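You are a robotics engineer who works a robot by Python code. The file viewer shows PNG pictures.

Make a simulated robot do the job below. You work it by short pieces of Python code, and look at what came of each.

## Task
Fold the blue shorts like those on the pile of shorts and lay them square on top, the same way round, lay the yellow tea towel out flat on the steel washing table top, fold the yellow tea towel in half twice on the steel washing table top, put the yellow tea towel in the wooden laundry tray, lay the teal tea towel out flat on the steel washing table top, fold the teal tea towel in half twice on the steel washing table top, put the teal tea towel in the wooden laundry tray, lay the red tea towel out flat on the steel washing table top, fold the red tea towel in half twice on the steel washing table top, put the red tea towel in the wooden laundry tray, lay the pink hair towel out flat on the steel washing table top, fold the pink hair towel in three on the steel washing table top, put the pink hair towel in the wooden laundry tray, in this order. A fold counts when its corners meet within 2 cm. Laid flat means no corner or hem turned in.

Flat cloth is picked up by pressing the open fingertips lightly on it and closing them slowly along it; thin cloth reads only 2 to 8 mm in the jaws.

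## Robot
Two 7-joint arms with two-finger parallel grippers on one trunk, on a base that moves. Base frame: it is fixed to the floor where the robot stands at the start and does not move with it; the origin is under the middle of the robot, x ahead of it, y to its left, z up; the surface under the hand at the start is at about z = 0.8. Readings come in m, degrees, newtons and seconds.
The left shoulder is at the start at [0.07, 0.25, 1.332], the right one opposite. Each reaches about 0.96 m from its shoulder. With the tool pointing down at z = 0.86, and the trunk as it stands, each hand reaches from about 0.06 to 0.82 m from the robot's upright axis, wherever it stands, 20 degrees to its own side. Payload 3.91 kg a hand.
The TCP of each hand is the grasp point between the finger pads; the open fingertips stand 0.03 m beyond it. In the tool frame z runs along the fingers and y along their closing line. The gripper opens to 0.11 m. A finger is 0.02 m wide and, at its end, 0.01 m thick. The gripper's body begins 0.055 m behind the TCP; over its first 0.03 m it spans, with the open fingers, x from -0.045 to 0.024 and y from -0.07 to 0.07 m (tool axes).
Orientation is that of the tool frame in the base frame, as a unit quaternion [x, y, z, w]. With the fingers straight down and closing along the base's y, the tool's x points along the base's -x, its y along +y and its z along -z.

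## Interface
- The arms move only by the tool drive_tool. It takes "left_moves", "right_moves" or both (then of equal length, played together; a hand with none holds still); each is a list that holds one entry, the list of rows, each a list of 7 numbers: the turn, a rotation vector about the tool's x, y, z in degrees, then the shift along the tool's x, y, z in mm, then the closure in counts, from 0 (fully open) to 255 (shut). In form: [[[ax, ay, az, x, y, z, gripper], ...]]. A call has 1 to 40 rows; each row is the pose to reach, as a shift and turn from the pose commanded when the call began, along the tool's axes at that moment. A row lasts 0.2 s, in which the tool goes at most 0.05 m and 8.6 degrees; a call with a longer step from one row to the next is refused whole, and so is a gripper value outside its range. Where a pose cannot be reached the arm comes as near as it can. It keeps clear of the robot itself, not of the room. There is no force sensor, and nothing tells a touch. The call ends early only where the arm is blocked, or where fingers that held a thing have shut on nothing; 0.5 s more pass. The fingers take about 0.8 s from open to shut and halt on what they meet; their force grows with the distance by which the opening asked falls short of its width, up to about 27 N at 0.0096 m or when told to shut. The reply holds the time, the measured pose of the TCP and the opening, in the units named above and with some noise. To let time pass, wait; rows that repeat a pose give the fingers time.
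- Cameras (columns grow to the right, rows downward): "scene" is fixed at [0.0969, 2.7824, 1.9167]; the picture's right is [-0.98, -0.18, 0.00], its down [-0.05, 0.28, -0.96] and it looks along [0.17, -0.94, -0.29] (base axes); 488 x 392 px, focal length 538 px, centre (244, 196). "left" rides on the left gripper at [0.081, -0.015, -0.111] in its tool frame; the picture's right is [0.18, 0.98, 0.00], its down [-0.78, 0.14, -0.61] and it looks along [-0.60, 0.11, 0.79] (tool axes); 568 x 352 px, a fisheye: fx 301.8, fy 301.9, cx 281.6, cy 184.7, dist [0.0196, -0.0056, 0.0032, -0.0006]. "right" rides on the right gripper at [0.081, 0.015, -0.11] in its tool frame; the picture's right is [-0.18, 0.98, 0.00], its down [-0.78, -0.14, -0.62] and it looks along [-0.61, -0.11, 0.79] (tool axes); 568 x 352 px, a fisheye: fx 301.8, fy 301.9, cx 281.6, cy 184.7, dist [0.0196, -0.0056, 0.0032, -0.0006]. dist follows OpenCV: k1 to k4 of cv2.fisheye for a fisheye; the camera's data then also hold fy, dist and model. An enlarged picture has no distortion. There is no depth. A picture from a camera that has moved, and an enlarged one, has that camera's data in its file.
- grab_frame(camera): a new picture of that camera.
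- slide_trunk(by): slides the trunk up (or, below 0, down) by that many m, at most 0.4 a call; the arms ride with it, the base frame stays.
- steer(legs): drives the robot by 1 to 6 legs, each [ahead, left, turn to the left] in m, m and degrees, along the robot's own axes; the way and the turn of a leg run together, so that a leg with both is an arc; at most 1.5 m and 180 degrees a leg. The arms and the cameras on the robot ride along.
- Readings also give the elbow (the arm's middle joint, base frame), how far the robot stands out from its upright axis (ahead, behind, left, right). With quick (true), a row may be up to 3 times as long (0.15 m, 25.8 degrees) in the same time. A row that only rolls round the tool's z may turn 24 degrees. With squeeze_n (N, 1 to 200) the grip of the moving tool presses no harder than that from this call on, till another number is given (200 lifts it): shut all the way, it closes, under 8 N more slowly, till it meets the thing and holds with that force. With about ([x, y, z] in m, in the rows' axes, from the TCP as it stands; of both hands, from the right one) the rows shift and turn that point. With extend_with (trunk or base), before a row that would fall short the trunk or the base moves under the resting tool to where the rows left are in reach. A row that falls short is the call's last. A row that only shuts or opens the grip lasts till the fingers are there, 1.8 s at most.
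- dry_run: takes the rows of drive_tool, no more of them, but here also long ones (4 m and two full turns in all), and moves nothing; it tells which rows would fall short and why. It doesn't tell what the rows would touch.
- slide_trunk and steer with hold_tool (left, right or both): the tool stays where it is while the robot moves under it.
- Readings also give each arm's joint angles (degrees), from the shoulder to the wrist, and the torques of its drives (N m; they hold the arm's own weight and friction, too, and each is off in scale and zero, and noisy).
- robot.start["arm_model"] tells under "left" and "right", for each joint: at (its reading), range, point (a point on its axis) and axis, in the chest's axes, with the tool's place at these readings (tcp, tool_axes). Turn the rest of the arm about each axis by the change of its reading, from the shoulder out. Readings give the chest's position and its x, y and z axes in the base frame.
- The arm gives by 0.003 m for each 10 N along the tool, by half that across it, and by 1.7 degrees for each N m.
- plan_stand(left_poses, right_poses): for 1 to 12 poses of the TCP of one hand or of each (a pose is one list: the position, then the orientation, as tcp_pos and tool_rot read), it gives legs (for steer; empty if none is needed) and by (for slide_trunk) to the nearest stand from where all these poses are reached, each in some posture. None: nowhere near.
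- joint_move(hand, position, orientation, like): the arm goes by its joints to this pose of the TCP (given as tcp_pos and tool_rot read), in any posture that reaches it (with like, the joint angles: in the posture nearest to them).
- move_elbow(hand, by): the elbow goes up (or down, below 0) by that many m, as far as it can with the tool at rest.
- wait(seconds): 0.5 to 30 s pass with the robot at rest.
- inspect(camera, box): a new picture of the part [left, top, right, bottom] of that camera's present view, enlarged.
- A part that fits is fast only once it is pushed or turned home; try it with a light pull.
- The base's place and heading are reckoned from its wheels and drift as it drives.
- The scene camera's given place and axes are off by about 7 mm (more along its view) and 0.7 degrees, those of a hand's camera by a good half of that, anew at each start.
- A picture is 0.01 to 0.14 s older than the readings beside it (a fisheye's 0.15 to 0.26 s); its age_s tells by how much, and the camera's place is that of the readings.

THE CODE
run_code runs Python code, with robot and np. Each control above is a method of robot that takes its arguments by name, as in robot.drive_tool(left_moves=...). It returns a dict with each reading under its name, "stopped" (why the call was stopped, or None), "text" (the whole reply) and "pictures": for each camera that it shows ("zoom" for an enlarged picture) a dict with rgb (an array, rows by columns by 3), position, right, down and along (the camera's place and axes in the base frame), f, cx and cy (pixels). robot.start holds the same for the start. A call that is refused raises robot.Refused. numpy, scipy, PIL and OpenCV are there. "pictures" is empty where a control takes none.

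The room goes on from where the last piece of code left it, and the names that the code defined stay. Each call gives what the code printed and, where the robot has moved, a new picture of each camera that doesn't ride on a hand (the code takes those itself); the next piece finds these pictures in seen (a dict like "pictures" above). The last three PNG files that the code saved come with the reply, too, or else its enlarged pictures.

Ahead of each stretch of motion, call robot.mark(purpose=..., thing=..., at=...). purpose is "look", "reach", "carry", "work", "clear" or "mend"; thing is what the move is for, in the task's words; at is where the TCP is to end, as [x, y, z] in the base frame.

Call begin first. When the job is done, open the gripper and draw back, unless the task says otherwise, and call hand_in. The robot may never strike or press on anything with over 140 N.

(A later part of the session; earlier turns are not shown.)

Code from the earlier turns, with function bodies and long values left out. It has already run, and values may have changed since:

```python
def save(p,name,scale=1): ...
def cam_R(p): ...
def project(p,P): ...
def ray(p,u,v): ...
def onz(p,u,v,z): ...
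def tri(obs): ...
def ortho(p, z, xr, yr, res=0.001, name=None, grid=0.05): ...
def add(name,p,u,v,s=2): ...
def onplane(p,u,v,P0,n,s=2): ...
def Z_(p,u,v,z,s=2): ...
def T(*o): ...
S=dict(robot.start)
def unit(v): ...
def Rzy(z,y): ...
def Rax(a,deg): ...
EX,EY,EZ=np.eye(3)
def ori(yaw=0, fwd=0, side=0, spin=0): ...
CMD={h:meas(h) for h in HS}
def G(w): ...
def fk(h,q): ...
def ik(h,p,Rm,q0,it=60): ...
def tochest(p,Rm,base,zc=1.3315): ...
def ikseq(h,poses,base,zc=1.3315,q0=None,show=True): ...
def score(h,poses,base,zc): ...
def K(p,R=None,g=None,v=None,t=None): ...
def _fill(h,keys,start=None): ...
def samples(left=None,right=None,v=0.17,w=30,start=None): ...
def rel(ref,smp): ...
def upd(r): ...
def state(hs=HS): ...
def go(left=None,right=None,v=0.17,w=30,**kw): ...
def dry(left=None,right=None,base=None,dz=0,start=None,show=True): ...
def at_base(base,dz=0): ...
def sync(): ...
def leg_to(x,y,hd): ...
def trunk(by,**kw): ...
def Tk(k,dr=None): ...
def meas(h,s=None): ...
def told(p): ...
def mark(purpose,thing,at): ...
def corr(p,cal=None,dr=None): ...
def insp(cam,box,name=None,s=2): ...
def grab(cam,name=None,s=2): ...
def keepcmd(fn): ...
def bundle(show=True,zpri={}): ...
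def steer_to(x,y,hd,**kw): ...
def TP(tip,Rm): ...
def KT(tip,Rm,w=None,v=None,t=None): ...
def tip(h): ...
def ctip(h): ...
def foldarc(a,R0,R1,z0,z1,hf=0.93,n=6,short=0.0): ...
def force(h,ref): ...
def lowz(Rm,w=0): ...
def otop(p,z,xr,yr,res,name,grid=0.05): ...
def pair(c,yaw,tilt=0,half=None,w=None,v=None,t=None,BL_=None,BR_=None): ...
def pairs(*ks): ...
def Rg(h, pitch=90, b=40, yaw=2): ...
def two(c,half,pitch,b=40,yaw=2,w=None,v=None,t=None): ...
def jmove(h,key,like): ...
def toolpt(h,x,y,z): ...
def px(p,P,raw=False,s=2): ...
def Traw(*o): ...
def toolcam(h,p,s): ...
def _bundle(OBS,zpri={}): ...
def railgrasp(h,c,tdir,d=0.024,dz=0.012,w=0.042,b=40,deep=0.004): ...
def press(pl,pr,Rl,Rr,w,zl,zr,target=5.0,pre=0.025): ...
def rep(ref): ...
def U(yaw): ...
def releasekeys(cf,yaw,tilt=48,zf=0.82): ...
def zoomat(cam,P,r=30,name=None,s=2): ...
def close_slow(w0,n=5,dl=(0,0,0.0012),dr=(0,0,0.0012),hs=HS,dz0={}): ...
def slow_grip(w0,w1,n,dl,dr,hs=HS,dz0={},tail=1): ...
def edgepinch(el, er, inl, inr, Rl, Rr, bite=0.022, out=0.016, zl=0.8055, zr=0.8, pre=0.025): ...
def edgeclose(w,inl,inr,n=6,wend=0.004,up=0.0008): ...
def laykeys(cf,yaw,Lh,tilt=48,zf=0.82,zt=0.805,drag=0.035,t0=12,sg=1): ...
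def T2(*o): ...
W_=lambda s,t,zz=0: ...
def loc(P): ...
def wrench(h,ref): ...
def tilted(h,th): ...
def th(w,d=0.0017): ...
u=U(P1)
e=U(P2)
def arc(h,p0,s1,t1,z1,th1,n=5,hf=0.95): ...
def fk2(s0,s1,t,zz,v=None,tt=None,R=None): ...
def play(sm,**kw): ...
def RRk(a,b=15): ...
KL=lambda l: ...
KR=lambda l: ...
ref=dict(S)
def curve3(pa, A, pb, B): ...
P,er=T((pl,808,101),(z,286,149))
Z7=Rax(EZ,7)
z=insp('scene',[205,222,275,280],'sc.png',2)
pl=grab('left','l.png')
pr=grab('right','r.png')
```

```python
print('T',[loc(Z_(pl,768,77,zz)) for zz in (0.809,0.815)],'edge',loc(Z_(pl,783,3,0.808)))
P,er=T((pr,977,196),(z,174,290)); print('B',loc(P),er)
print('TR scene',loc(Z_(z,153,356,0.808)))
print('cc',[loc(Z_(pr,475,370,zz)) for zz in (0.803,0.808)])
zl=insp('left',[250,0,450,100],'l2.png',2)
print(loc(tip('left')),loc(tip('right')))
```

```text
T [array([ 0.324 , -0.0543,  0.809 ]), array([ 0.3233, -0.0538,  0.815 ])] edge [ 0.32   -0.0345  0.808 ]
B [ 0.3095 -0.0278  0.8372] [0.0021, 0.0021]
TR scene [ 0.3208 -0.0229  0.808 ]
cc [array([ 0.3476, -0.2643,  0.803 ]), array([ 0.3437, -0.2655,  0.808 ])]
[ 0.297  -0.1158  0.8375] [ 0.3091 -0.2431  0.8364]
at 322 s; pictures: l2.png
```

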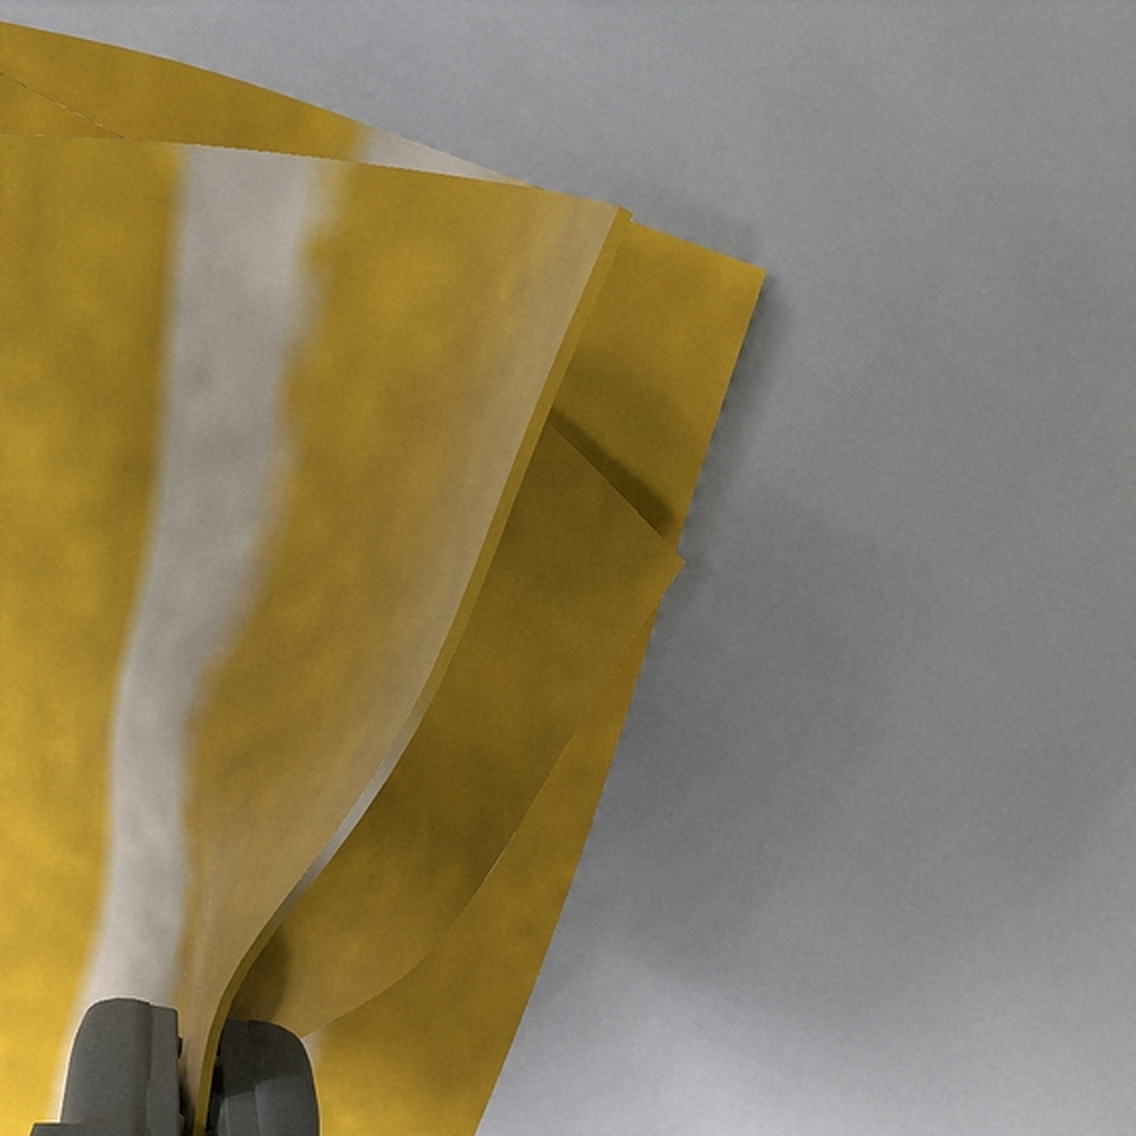

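```python
RLd=Z7@tilted('left',-14)
go([KT(W_(0.304,-0.116,0.8215),RLd,v=0.04)],[KT(W_(0.320,-0.245,0.821),Z7@RRk(0,25),v=0.04)]); rep(ref)
go([KT(W_(0.313,-0.116,0.826),RLd,0.024,t=0.6),KT(W_(0.335,-0.112,0.832),Z7@tilted('left',-5),0.04,t=0.7),KT(W_(0.355,-0.085,0.84),Z7@tilted('left',0),0.04,t=0.6)],None); rep(ref)
z=insp('scene',[205,222,275,280],'sc.png',2)
pl=grab('left','l.png'); pr=grab('right','r.png')
```

```text
left tip [0.5993 0.0603 0.8233] dev [-1.2 -1.4  1.8] F [-4.8 -5.7  4.6] w 0.0031
right tip [ 0.5143 -0.0339  0.8217] dev [-0.3  1.4  0.6] F [2.8 6.1 0.1] w 0.0023
left tip [0.6575 0.0454 0.84  ] dev [-0.1  1.1  0. ] F [-0.2 -0.5 -0.2] w 0.0402
right tip [ 0.5134 -0.0356  0.8207] dev [-1.2 -0.1 -0.3] F [-1.1  0.5 -0.1] w 0.0023
at 326 s; pictures: scene, sc.png, l.png, r.png
```

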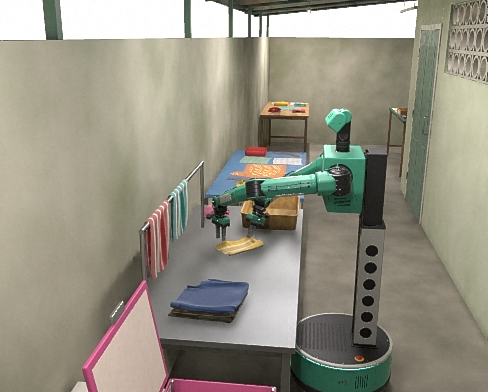

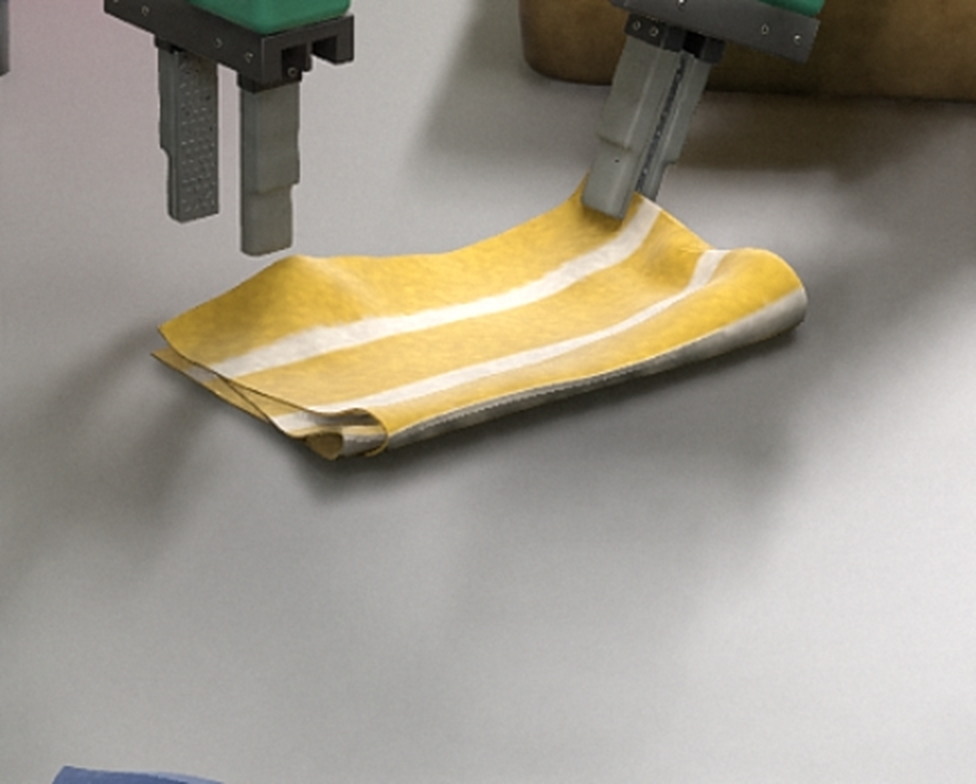

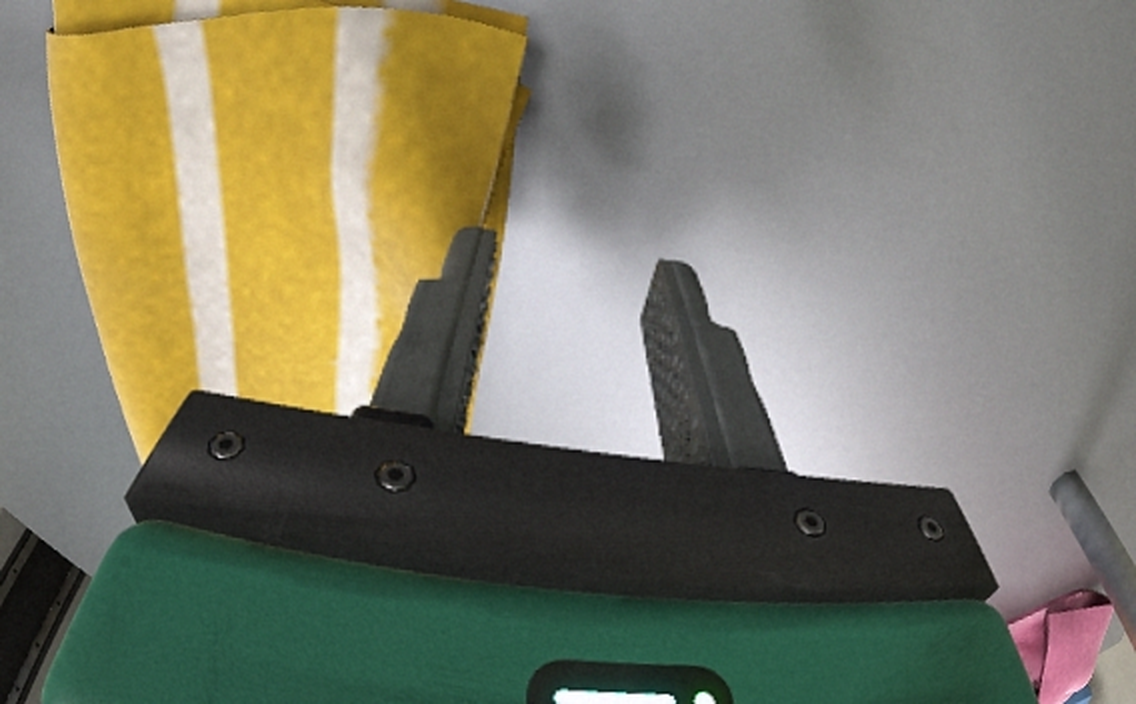

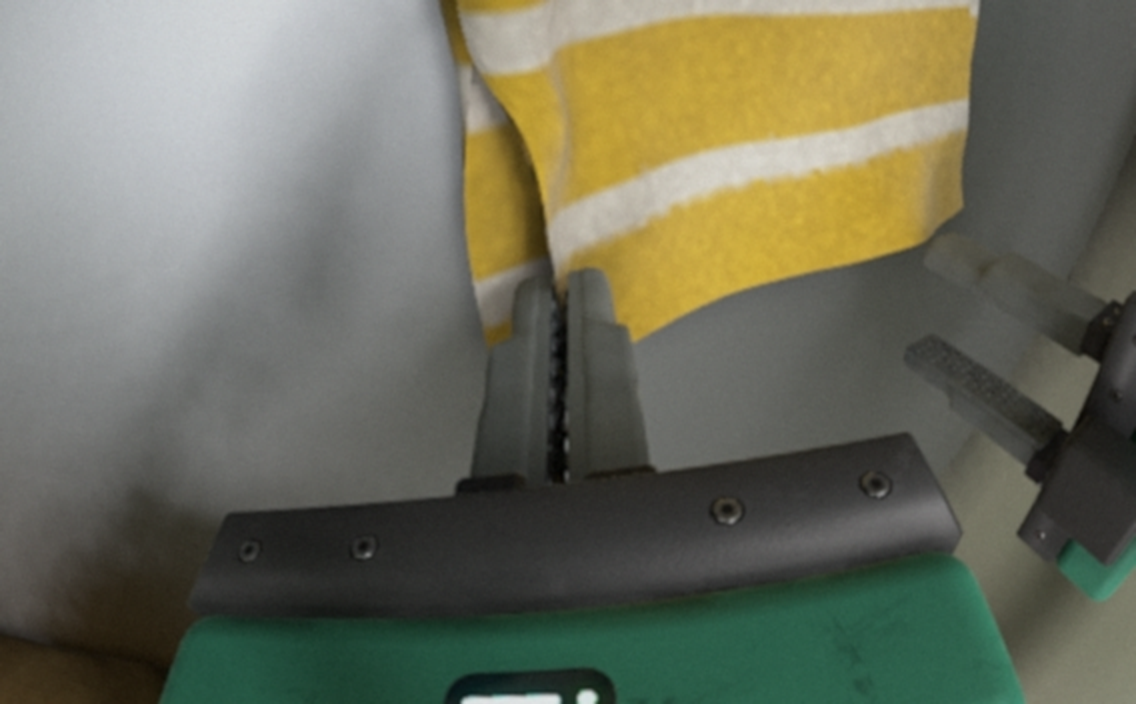

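```python
zl=insp('left',[210,0,310,100],'l2.png',2)
print('TR',loc(Z_(pl,527,16,0.808)))
P,er=T((pl,526,37),(z,159,329)); print('B',loc(P),er)
print('T',[loc(Z_(pl,529,88,zz)) for zz in (0.809,0.814)])
z2=insp('scene',[212,236,238,258],'sc.png',2)
```

```text
TR [ 0.324  -0.0288  0.808 ]
B [ 0.3265 -0.0315  0.8162] [0.0022, 0.0022]
T [array([ 0.3302, -0.048 ,  0.809 ]), array([ 0.3302, -0.047 ,  0.814 ])]
at 326 s; pictures: l2.png, sc.png
```

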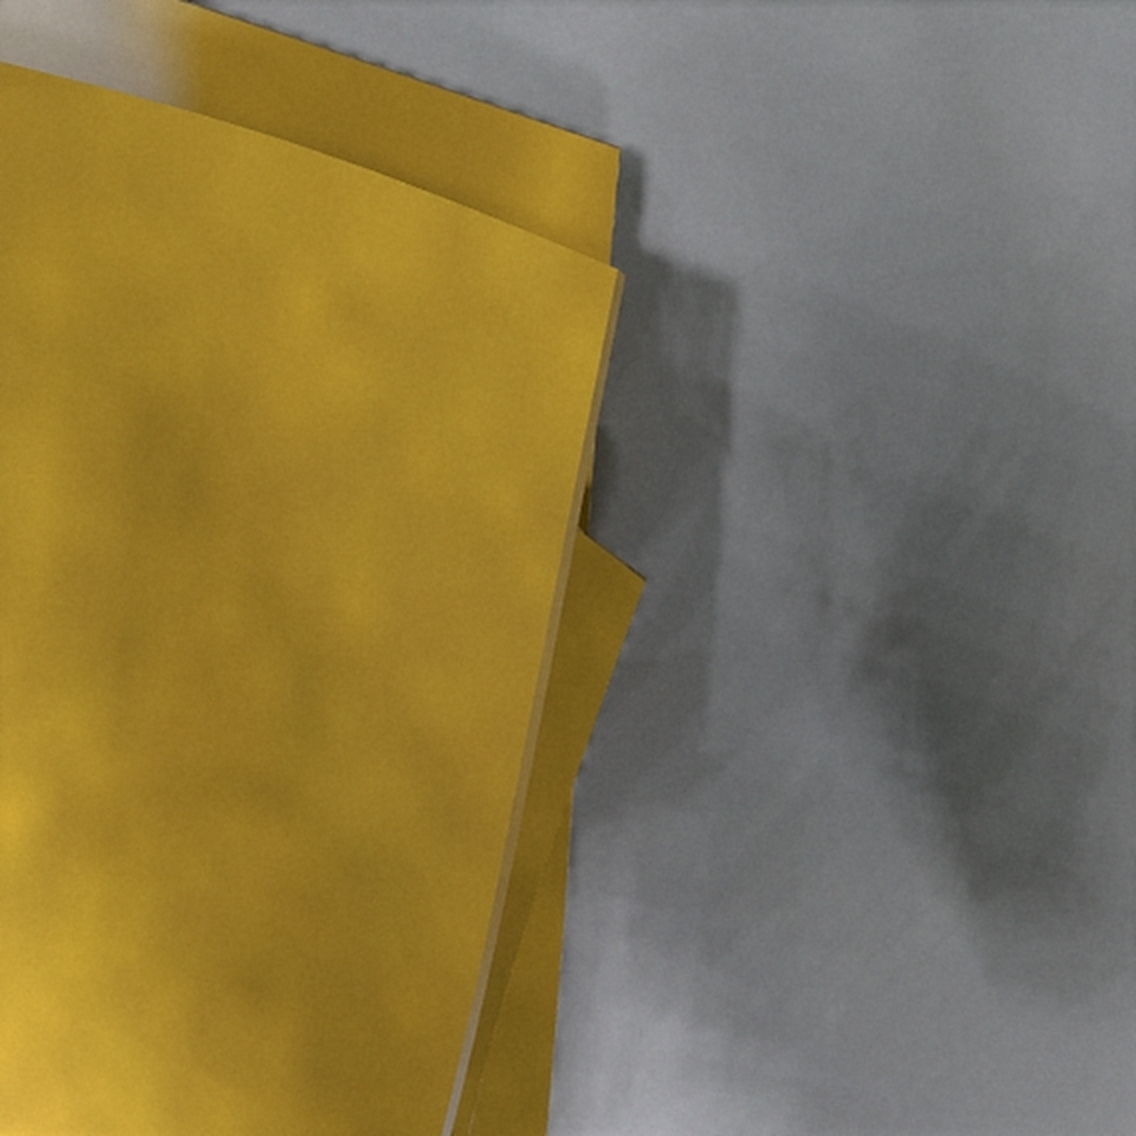

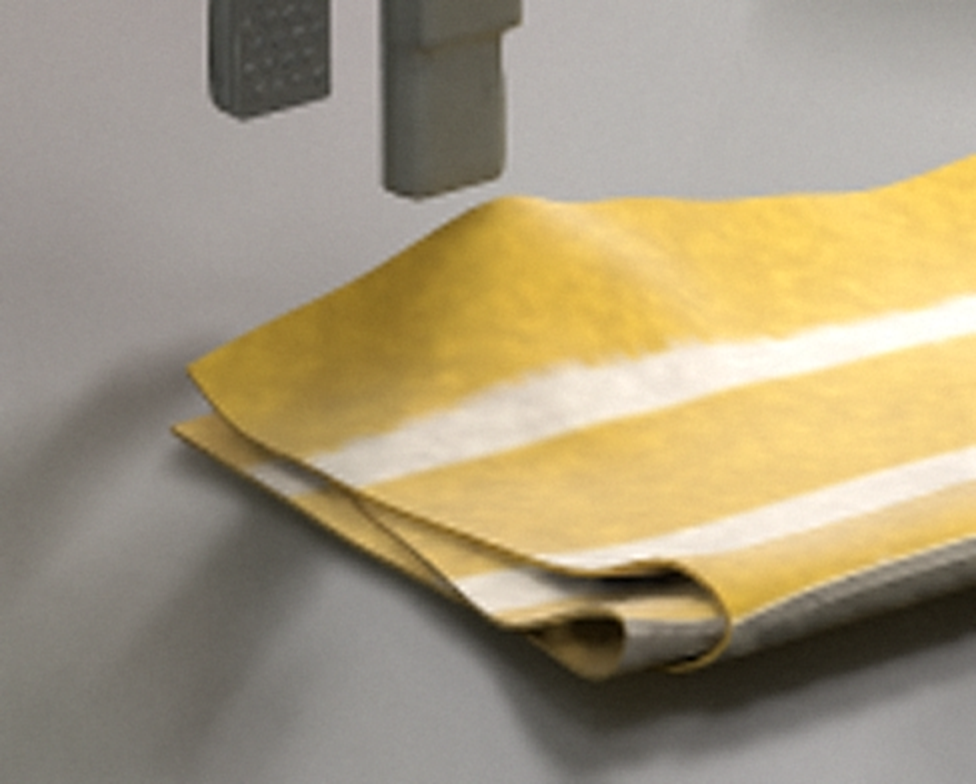

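```python
mark('mend','yellow tea towel',W_(0.347,-0.05,0.838))
RL7=Z7@tilted('left',1.5)
e7=Z7@e; u7=Z7@u
f0=W_(0.3185,-0.064)+e7*0.03      # centre of the jaws (w 0.04) when the finger's back is at s=0.3185
ref=dict(S)
go([KT(f0+e7*0.018+EZ*0.8145,RL7,0.04,v=0.07),KT(f0+EZ*0.813,RL7,v=0.04),KT(f0+EZ*0.8075,RL7,v=0.03)],
   [KT(W_(0.322,-0.241,0.819),Z7@RRk(0,22),v=0.04),KT(W_(0.323,-0.239,0.814),Z7@RRk(0,20),v=0.04),KT(W_(0.323,-0.239,0.8085),Z7@RRk(0,20),v=0.03)]); rep(ref)
zl=insp('left',[190,0,330,140],'l2.png',2)
z=insp('scene',[205,222,275,280],'sc.png',2)
```

```text
left tip [0.6713 0.0662 0.8104] dev [-0.3  0.4  2.9] F [-1.4 -0.   6.9] w 0.0402
right tip [ 0.5195 -0.0344  0.8083] dev [-1.6 -0.8 -0.3] F [-1.3 -0.7  0.1] w 0.0023
at 327 s; pictures: scene, l2.png, sc.png
```

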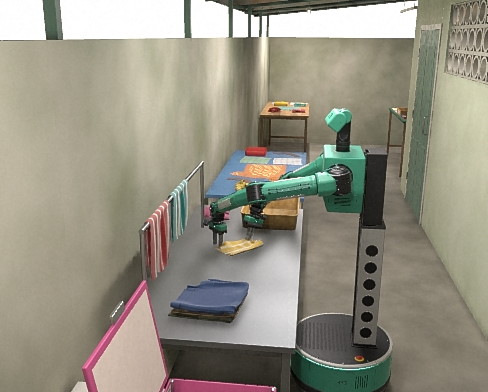

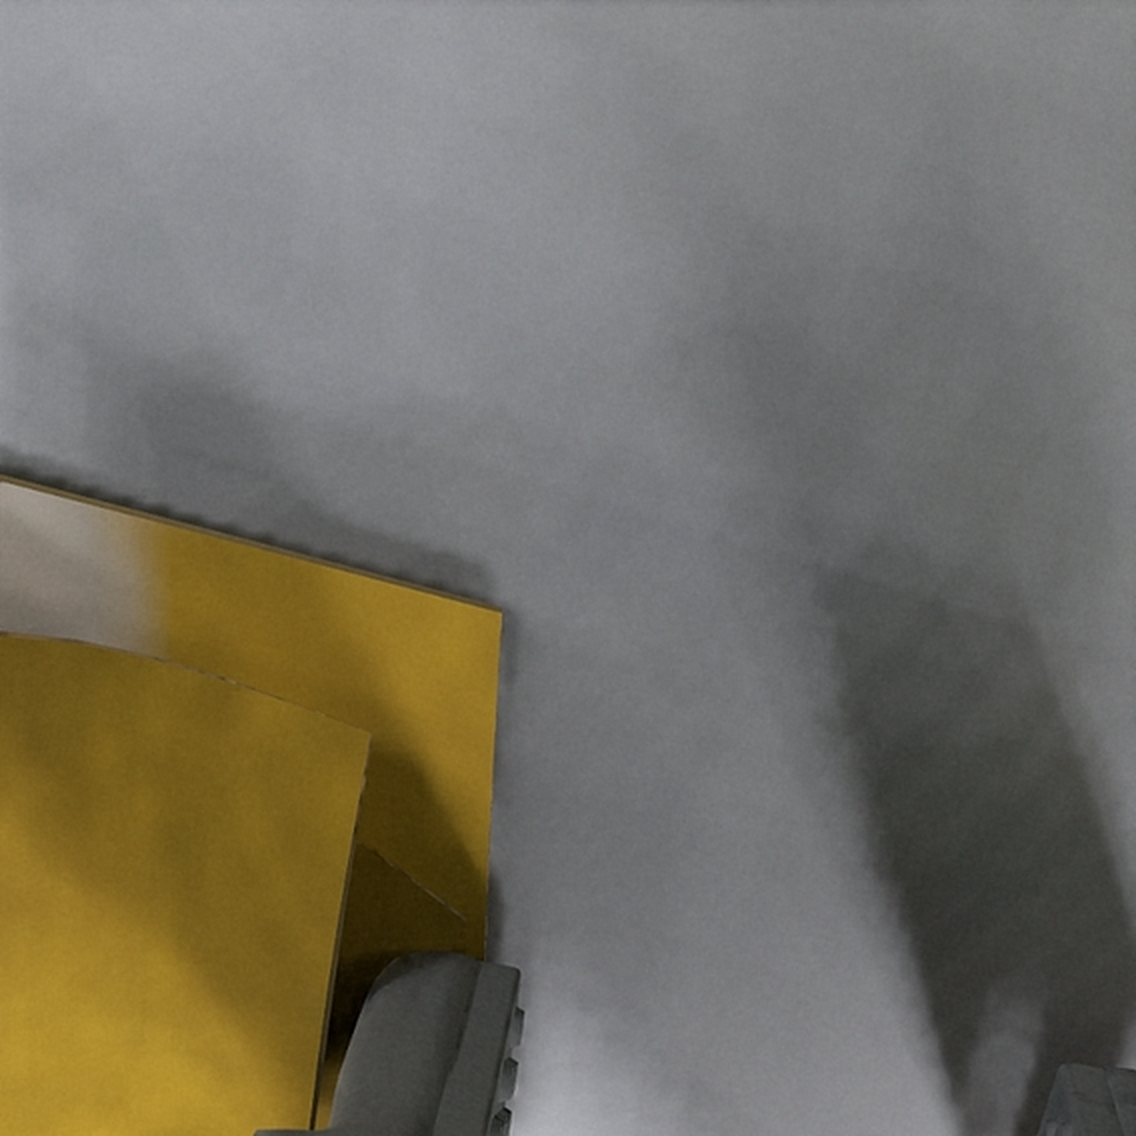

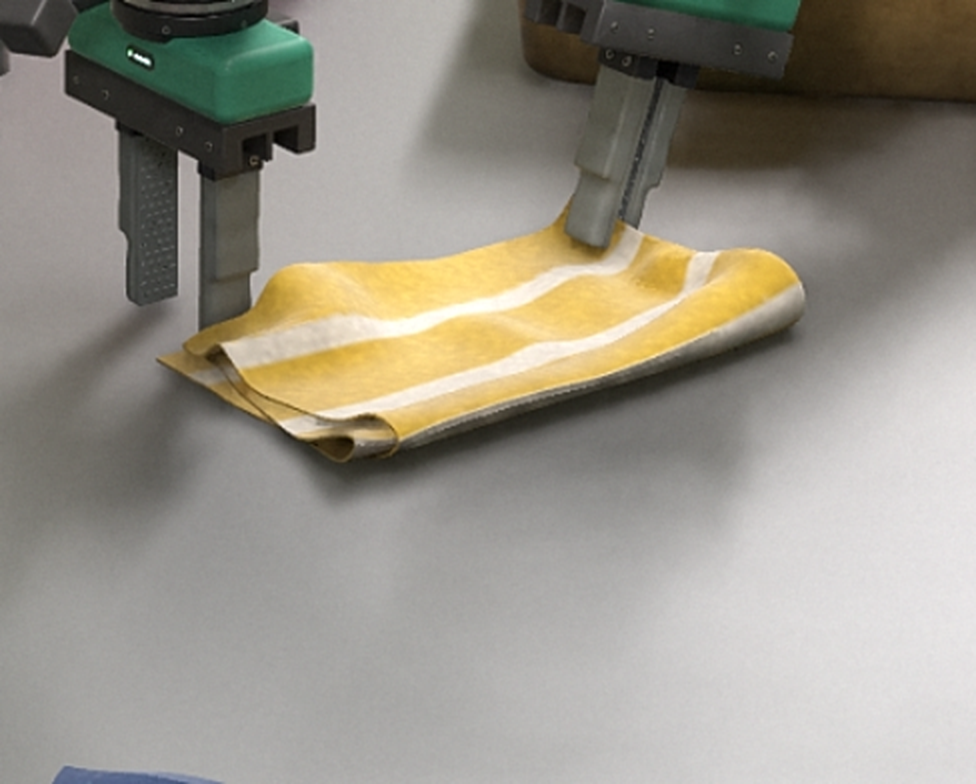

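```python
go(None,[KT(W_(0.323,-0.239,0.8045),Z7@RRk(0,20),v=0.03)]); rep(ref)
go([KT(f0+u7*0.014+e7*0.002+EZ*0.8088,RL7,v=0.025)],None); rep(ref)
zl=insp('left',[190,20,330,160],'l2.png',2)
z=insp('scene',[205,222,275,280],'sc.png',2)
```

```text
left tip [0.6712 0.0663 0.8104] dev [-0.3  0.5  2.9] F [-1.1 -0.1  5.6] w 0.0402
right tip [ 0.5205 -0.0339  0.8064] dev [-0.7 -0.3  1.8] F [-2.  -2.3  5.8] w 0.0023
left tip [0.6817 0.0742 0.8107] dev [-0.5 -0.6  1.9] F [-2.2 -1.5  4.8] w 0.0402
right tip [ 0.5207 -0.0336  0.8065] dev [-0.5  0.1  1.9] F [-0.1 -0.5  3.9] w 0.0023
at 329 s; pictures: scene, l2.png, sc.png
```

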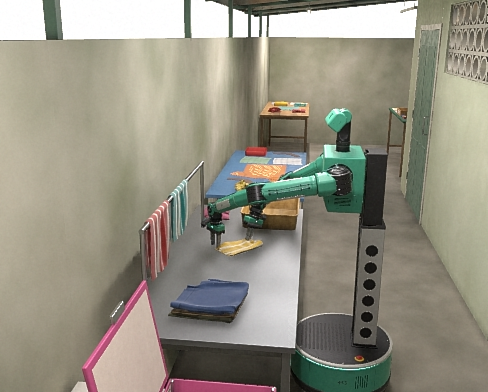

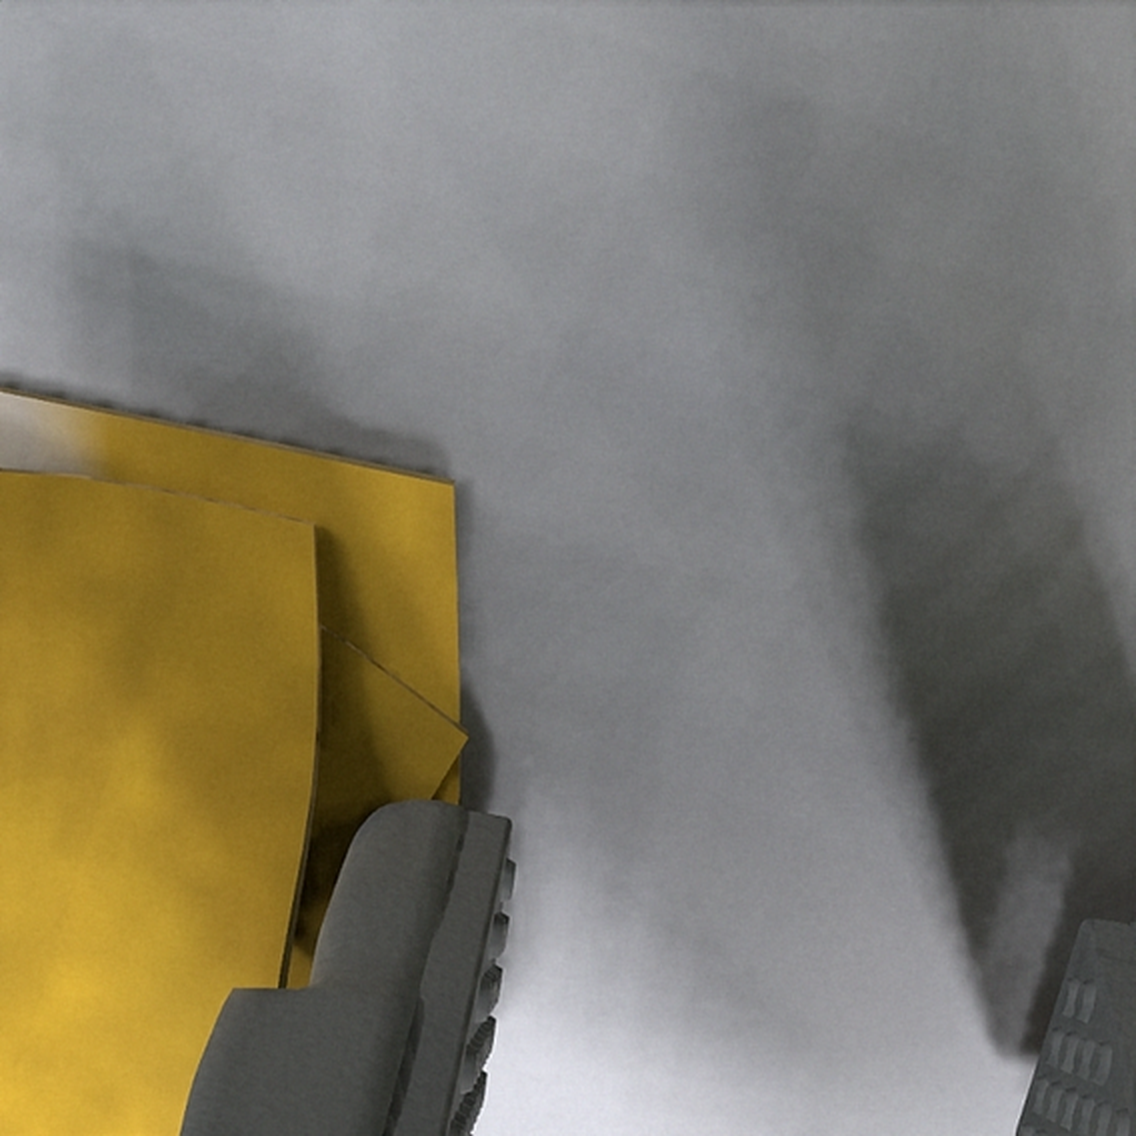

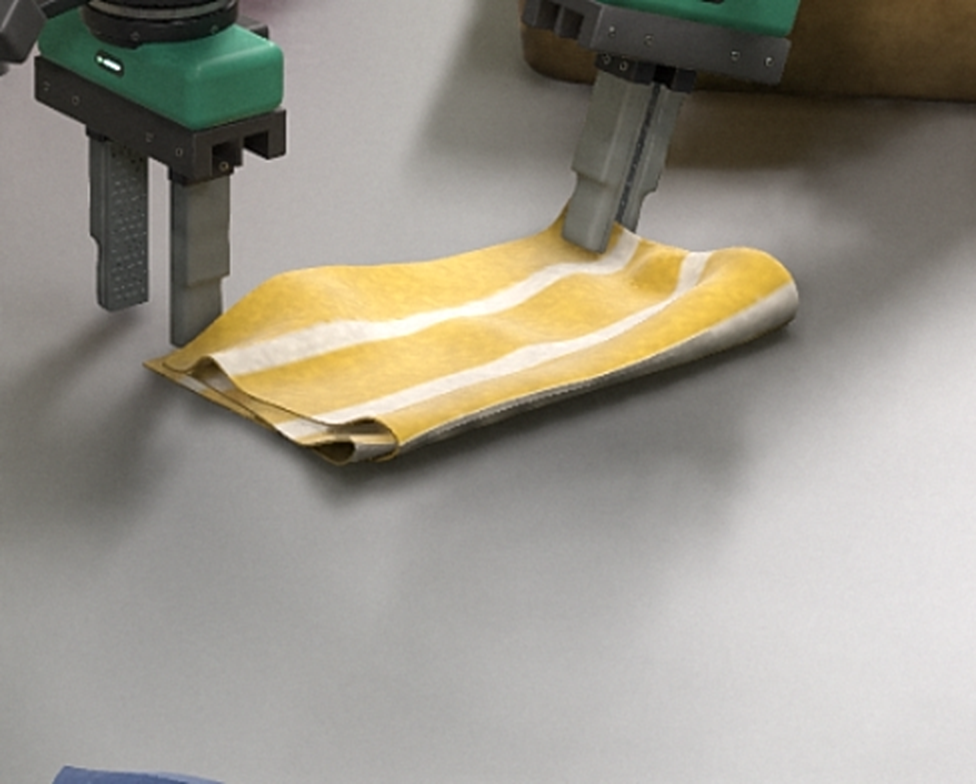

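```python
print([loc(Z_(zl,*pp,0.809)) for pp in [(454,485),(468,737),(314,523)]])
go([KT(f0+u7*0.023+e7*0.002+EZ*0.8088,RL7,v=0.025)],None); rep(ref)
zl=insp('left',[190,20,330,160],'l2.png',2)
z=insp('scene',[205,222,275,280],'sc.png',2)
```

```text
[array([ 0.3176, -0.0209,  0.809 ]), array([ 0.3222, -0.0372,  0.809 ]), array([ 0.3094, -0.0259,  0.809 ])]
left tip [0.6873 0.0808 0.8105] dev [-0.9 -0.8  1.7] F [-2.3 -1.8  5.9] w 0.0402
right tip [ 0.5207 -0.0336  0.8065] dev [-0.5  0.1  1.9] F [-0.2  0.   3. ] w 0.0023
at 329 s; pictures: scene, l2.png, sc.png
```

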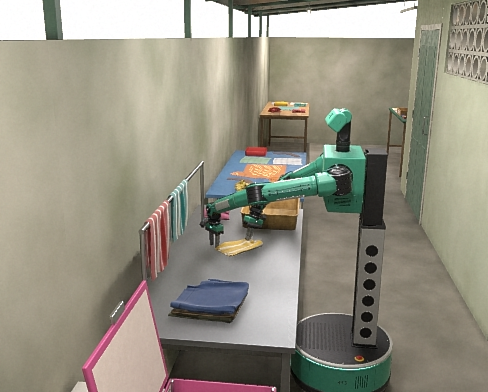

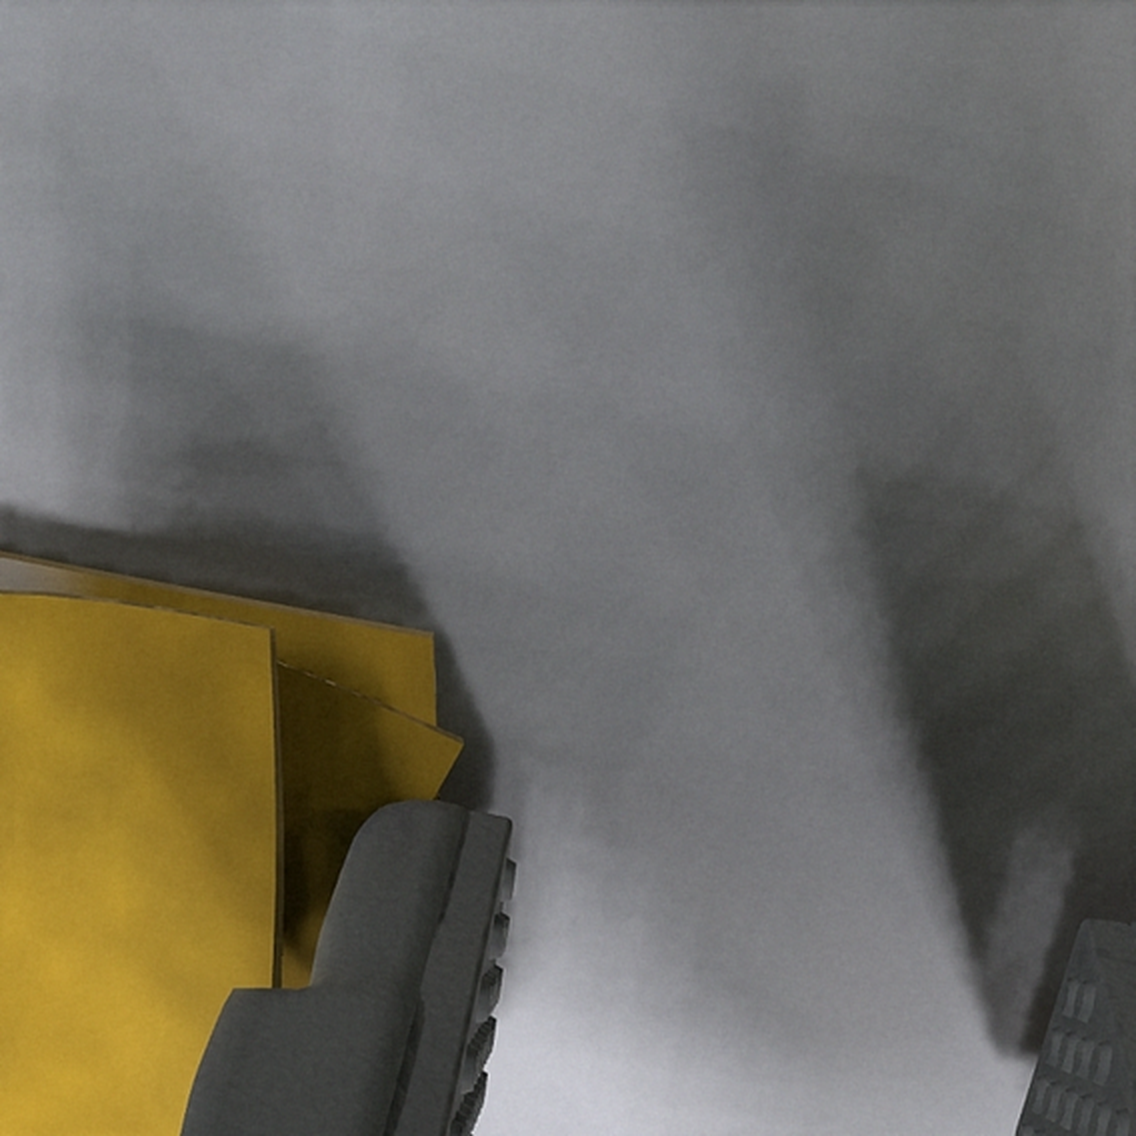

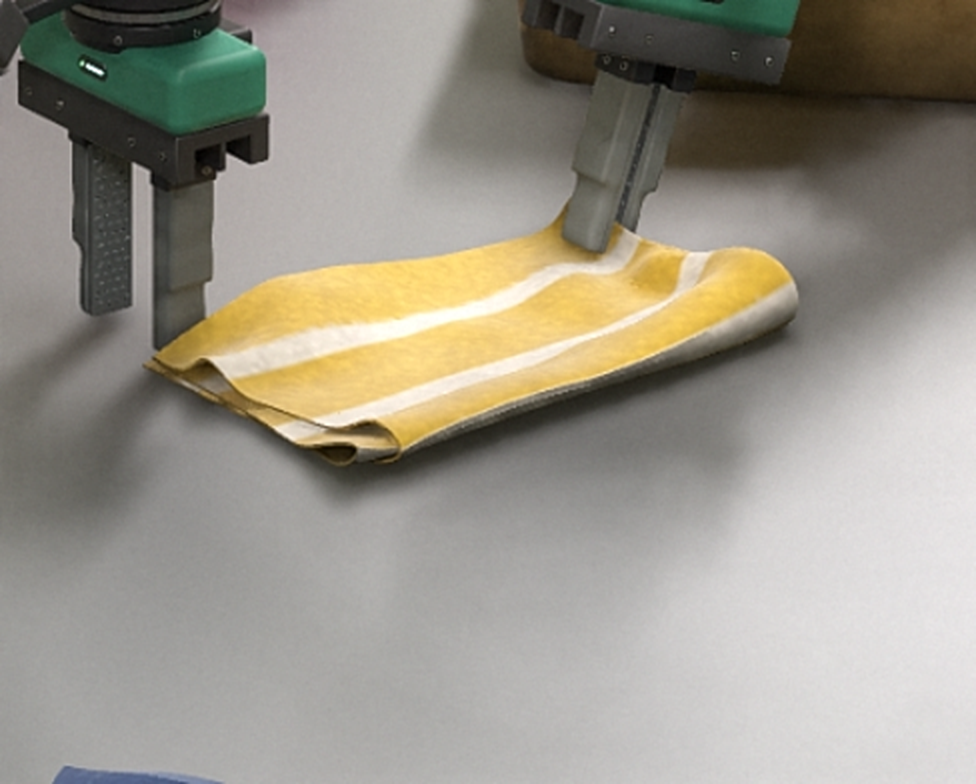

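```python
state()
pl=grab('left','l.png'); pr=grab('right','r.png'); z=insp('scene',[200,215,300,285],'z.png')
import inspect as _i
```

```text
left p [0.6868 0.0813 0.8405] dev mm [-0.9 -0.8  1.7] rot 0.4 w 0.0402 q [  81.    6. -113.   51.   99.  -64.  -89.] elb [0.43 0.3  1.18]
right p [ 0.5138 -0.0414  0.8346] dev mm [-0.5  0.1  1.9] rot 0.5 w 0.0023 q [ 53.  34. -80. 104.  49. -68. 115.] elb [ 0.34 -0.44  1.05]
t 329.3 chest [-0.0187, 0.0058, 1.2514] base [-0.025, 0.0061, 1.7]
at 329 s; pictures: l.png, r.png, z.png
```

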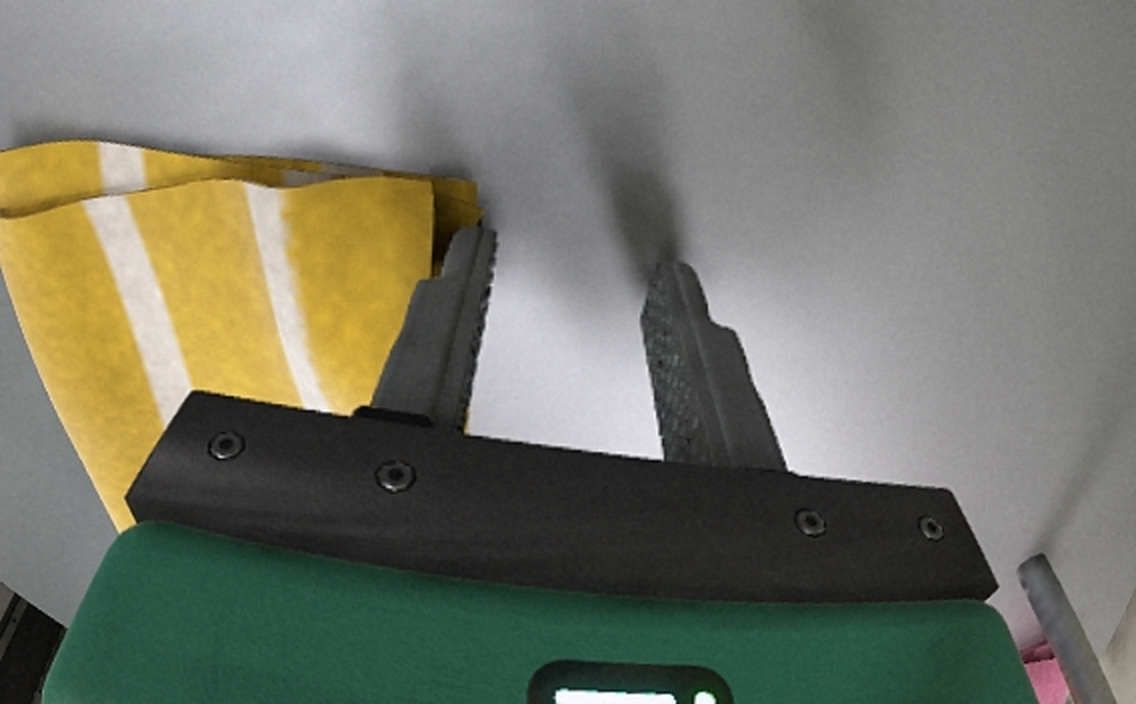

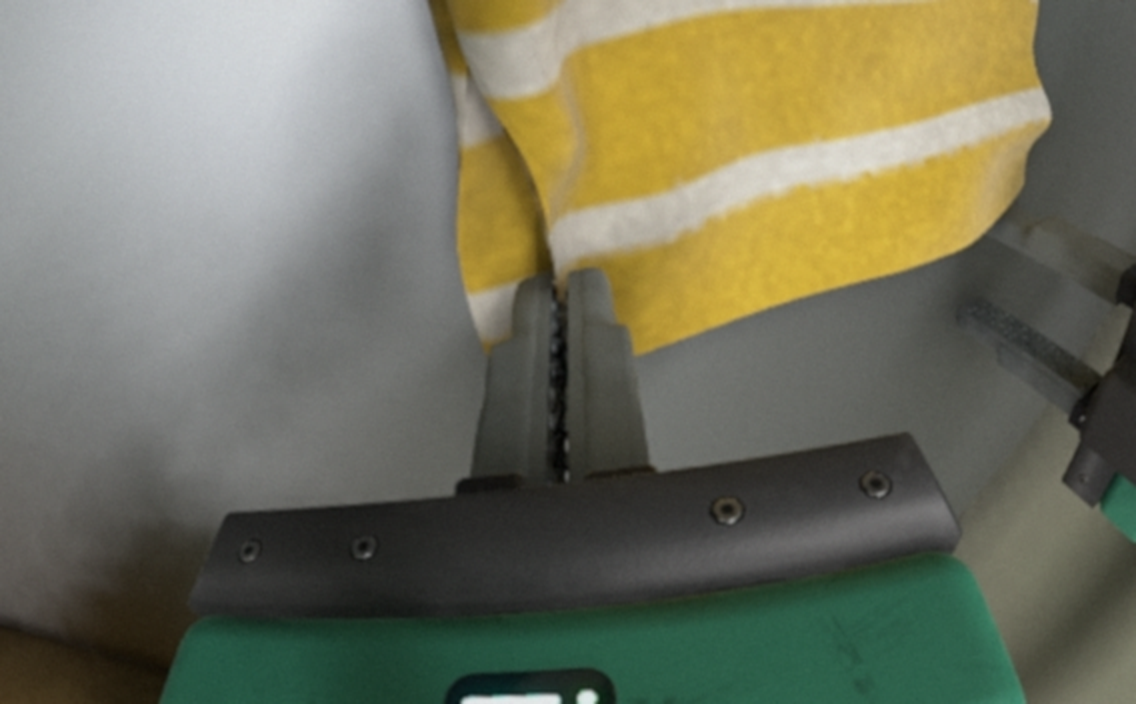

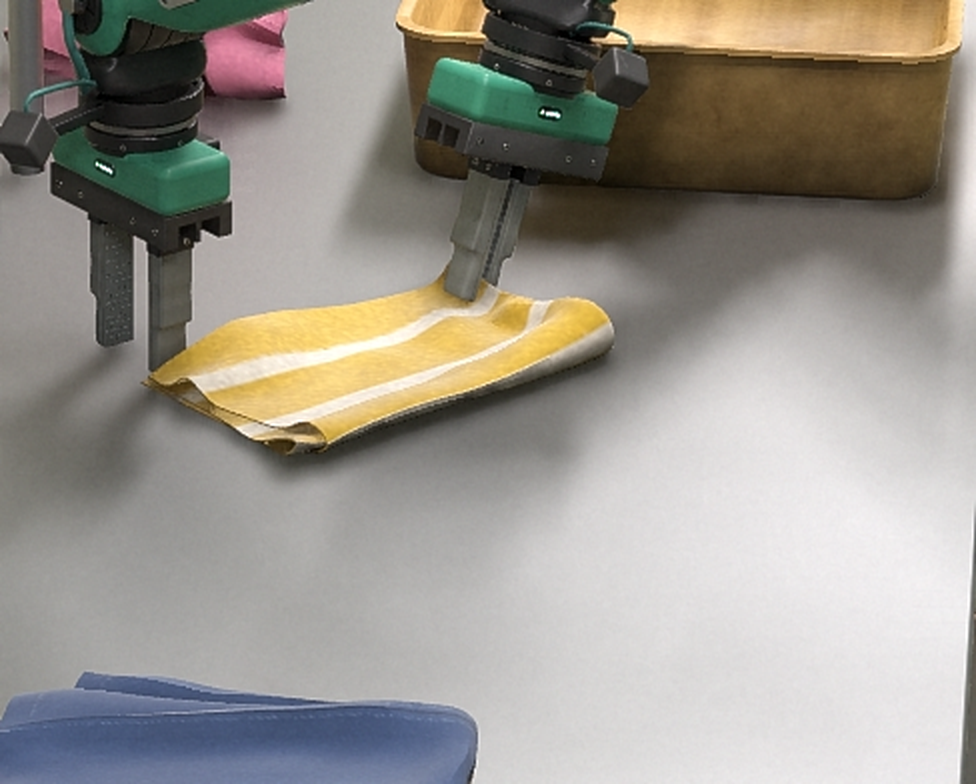

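```python
tl=ctip('left'); tr=ctip('right'); print(tl,tr)
Rl=CMD['left'][1]; Rr=CMD['right'][1]
mark('clear','yellow tea towel',tr+[0,0,0.12])
L=[KT(tl+[0,0,0.001],Rl,t=0.2),KT(tl+[0,0,0.001]+e7*0.0,Rl,t=0.8),KT(tl+[0,0,0.012]+e7*0.003,Rl,t=0.4),KT(tl+[0,0,0.06]+e7*0.015,Rl,t=0.6)]
R_=[KT(tr+[0,0,0.006],Rr,t=0.2),KT(tr+[0,0,0.012]-u7*0.004,Rr,w=0.018,t=0.8),KT(tr+[0,0,0.035]-u7*0.010,Rr,w=0.022,t=0.4),KT(tr+[0,0,0.085]-u7*0.02,Rr,w=0.035,t=0.6)]
r=go(L,R_); state()
pl=grab('left','l.png'); pr=grab('right','r.png'); z=insp('scene',[200,215,300,285],'z.png')
```

```text
[0.6883 0.0816 0.8088] [ 0.521  -0.0338  0.8045]
left p [0.6986 0.0725 0.899 ] dev mm [-0.4  0.4  0.2] rot 0.1 w 0.0402 q [  86.    6. -112.   53.  101.  -68.  -88.] elb [0.44 0.29 1.22]
right p [ 0.4996 -0.0566  0.9173] dev mm [-1.4 -0.2 -0.4] rot 0.3 w 0.0351 q [ 59.  38. -77. 114.  56. -75. 117.] elb [ 0.34 -0.46  1.08]
t 332.4 chest [-0.0176, 0.0058, 1.2502] base [-0.025, 0.0061, 1.7]
at 332 s; pictures: scene, l.png, r.png, z.png
```

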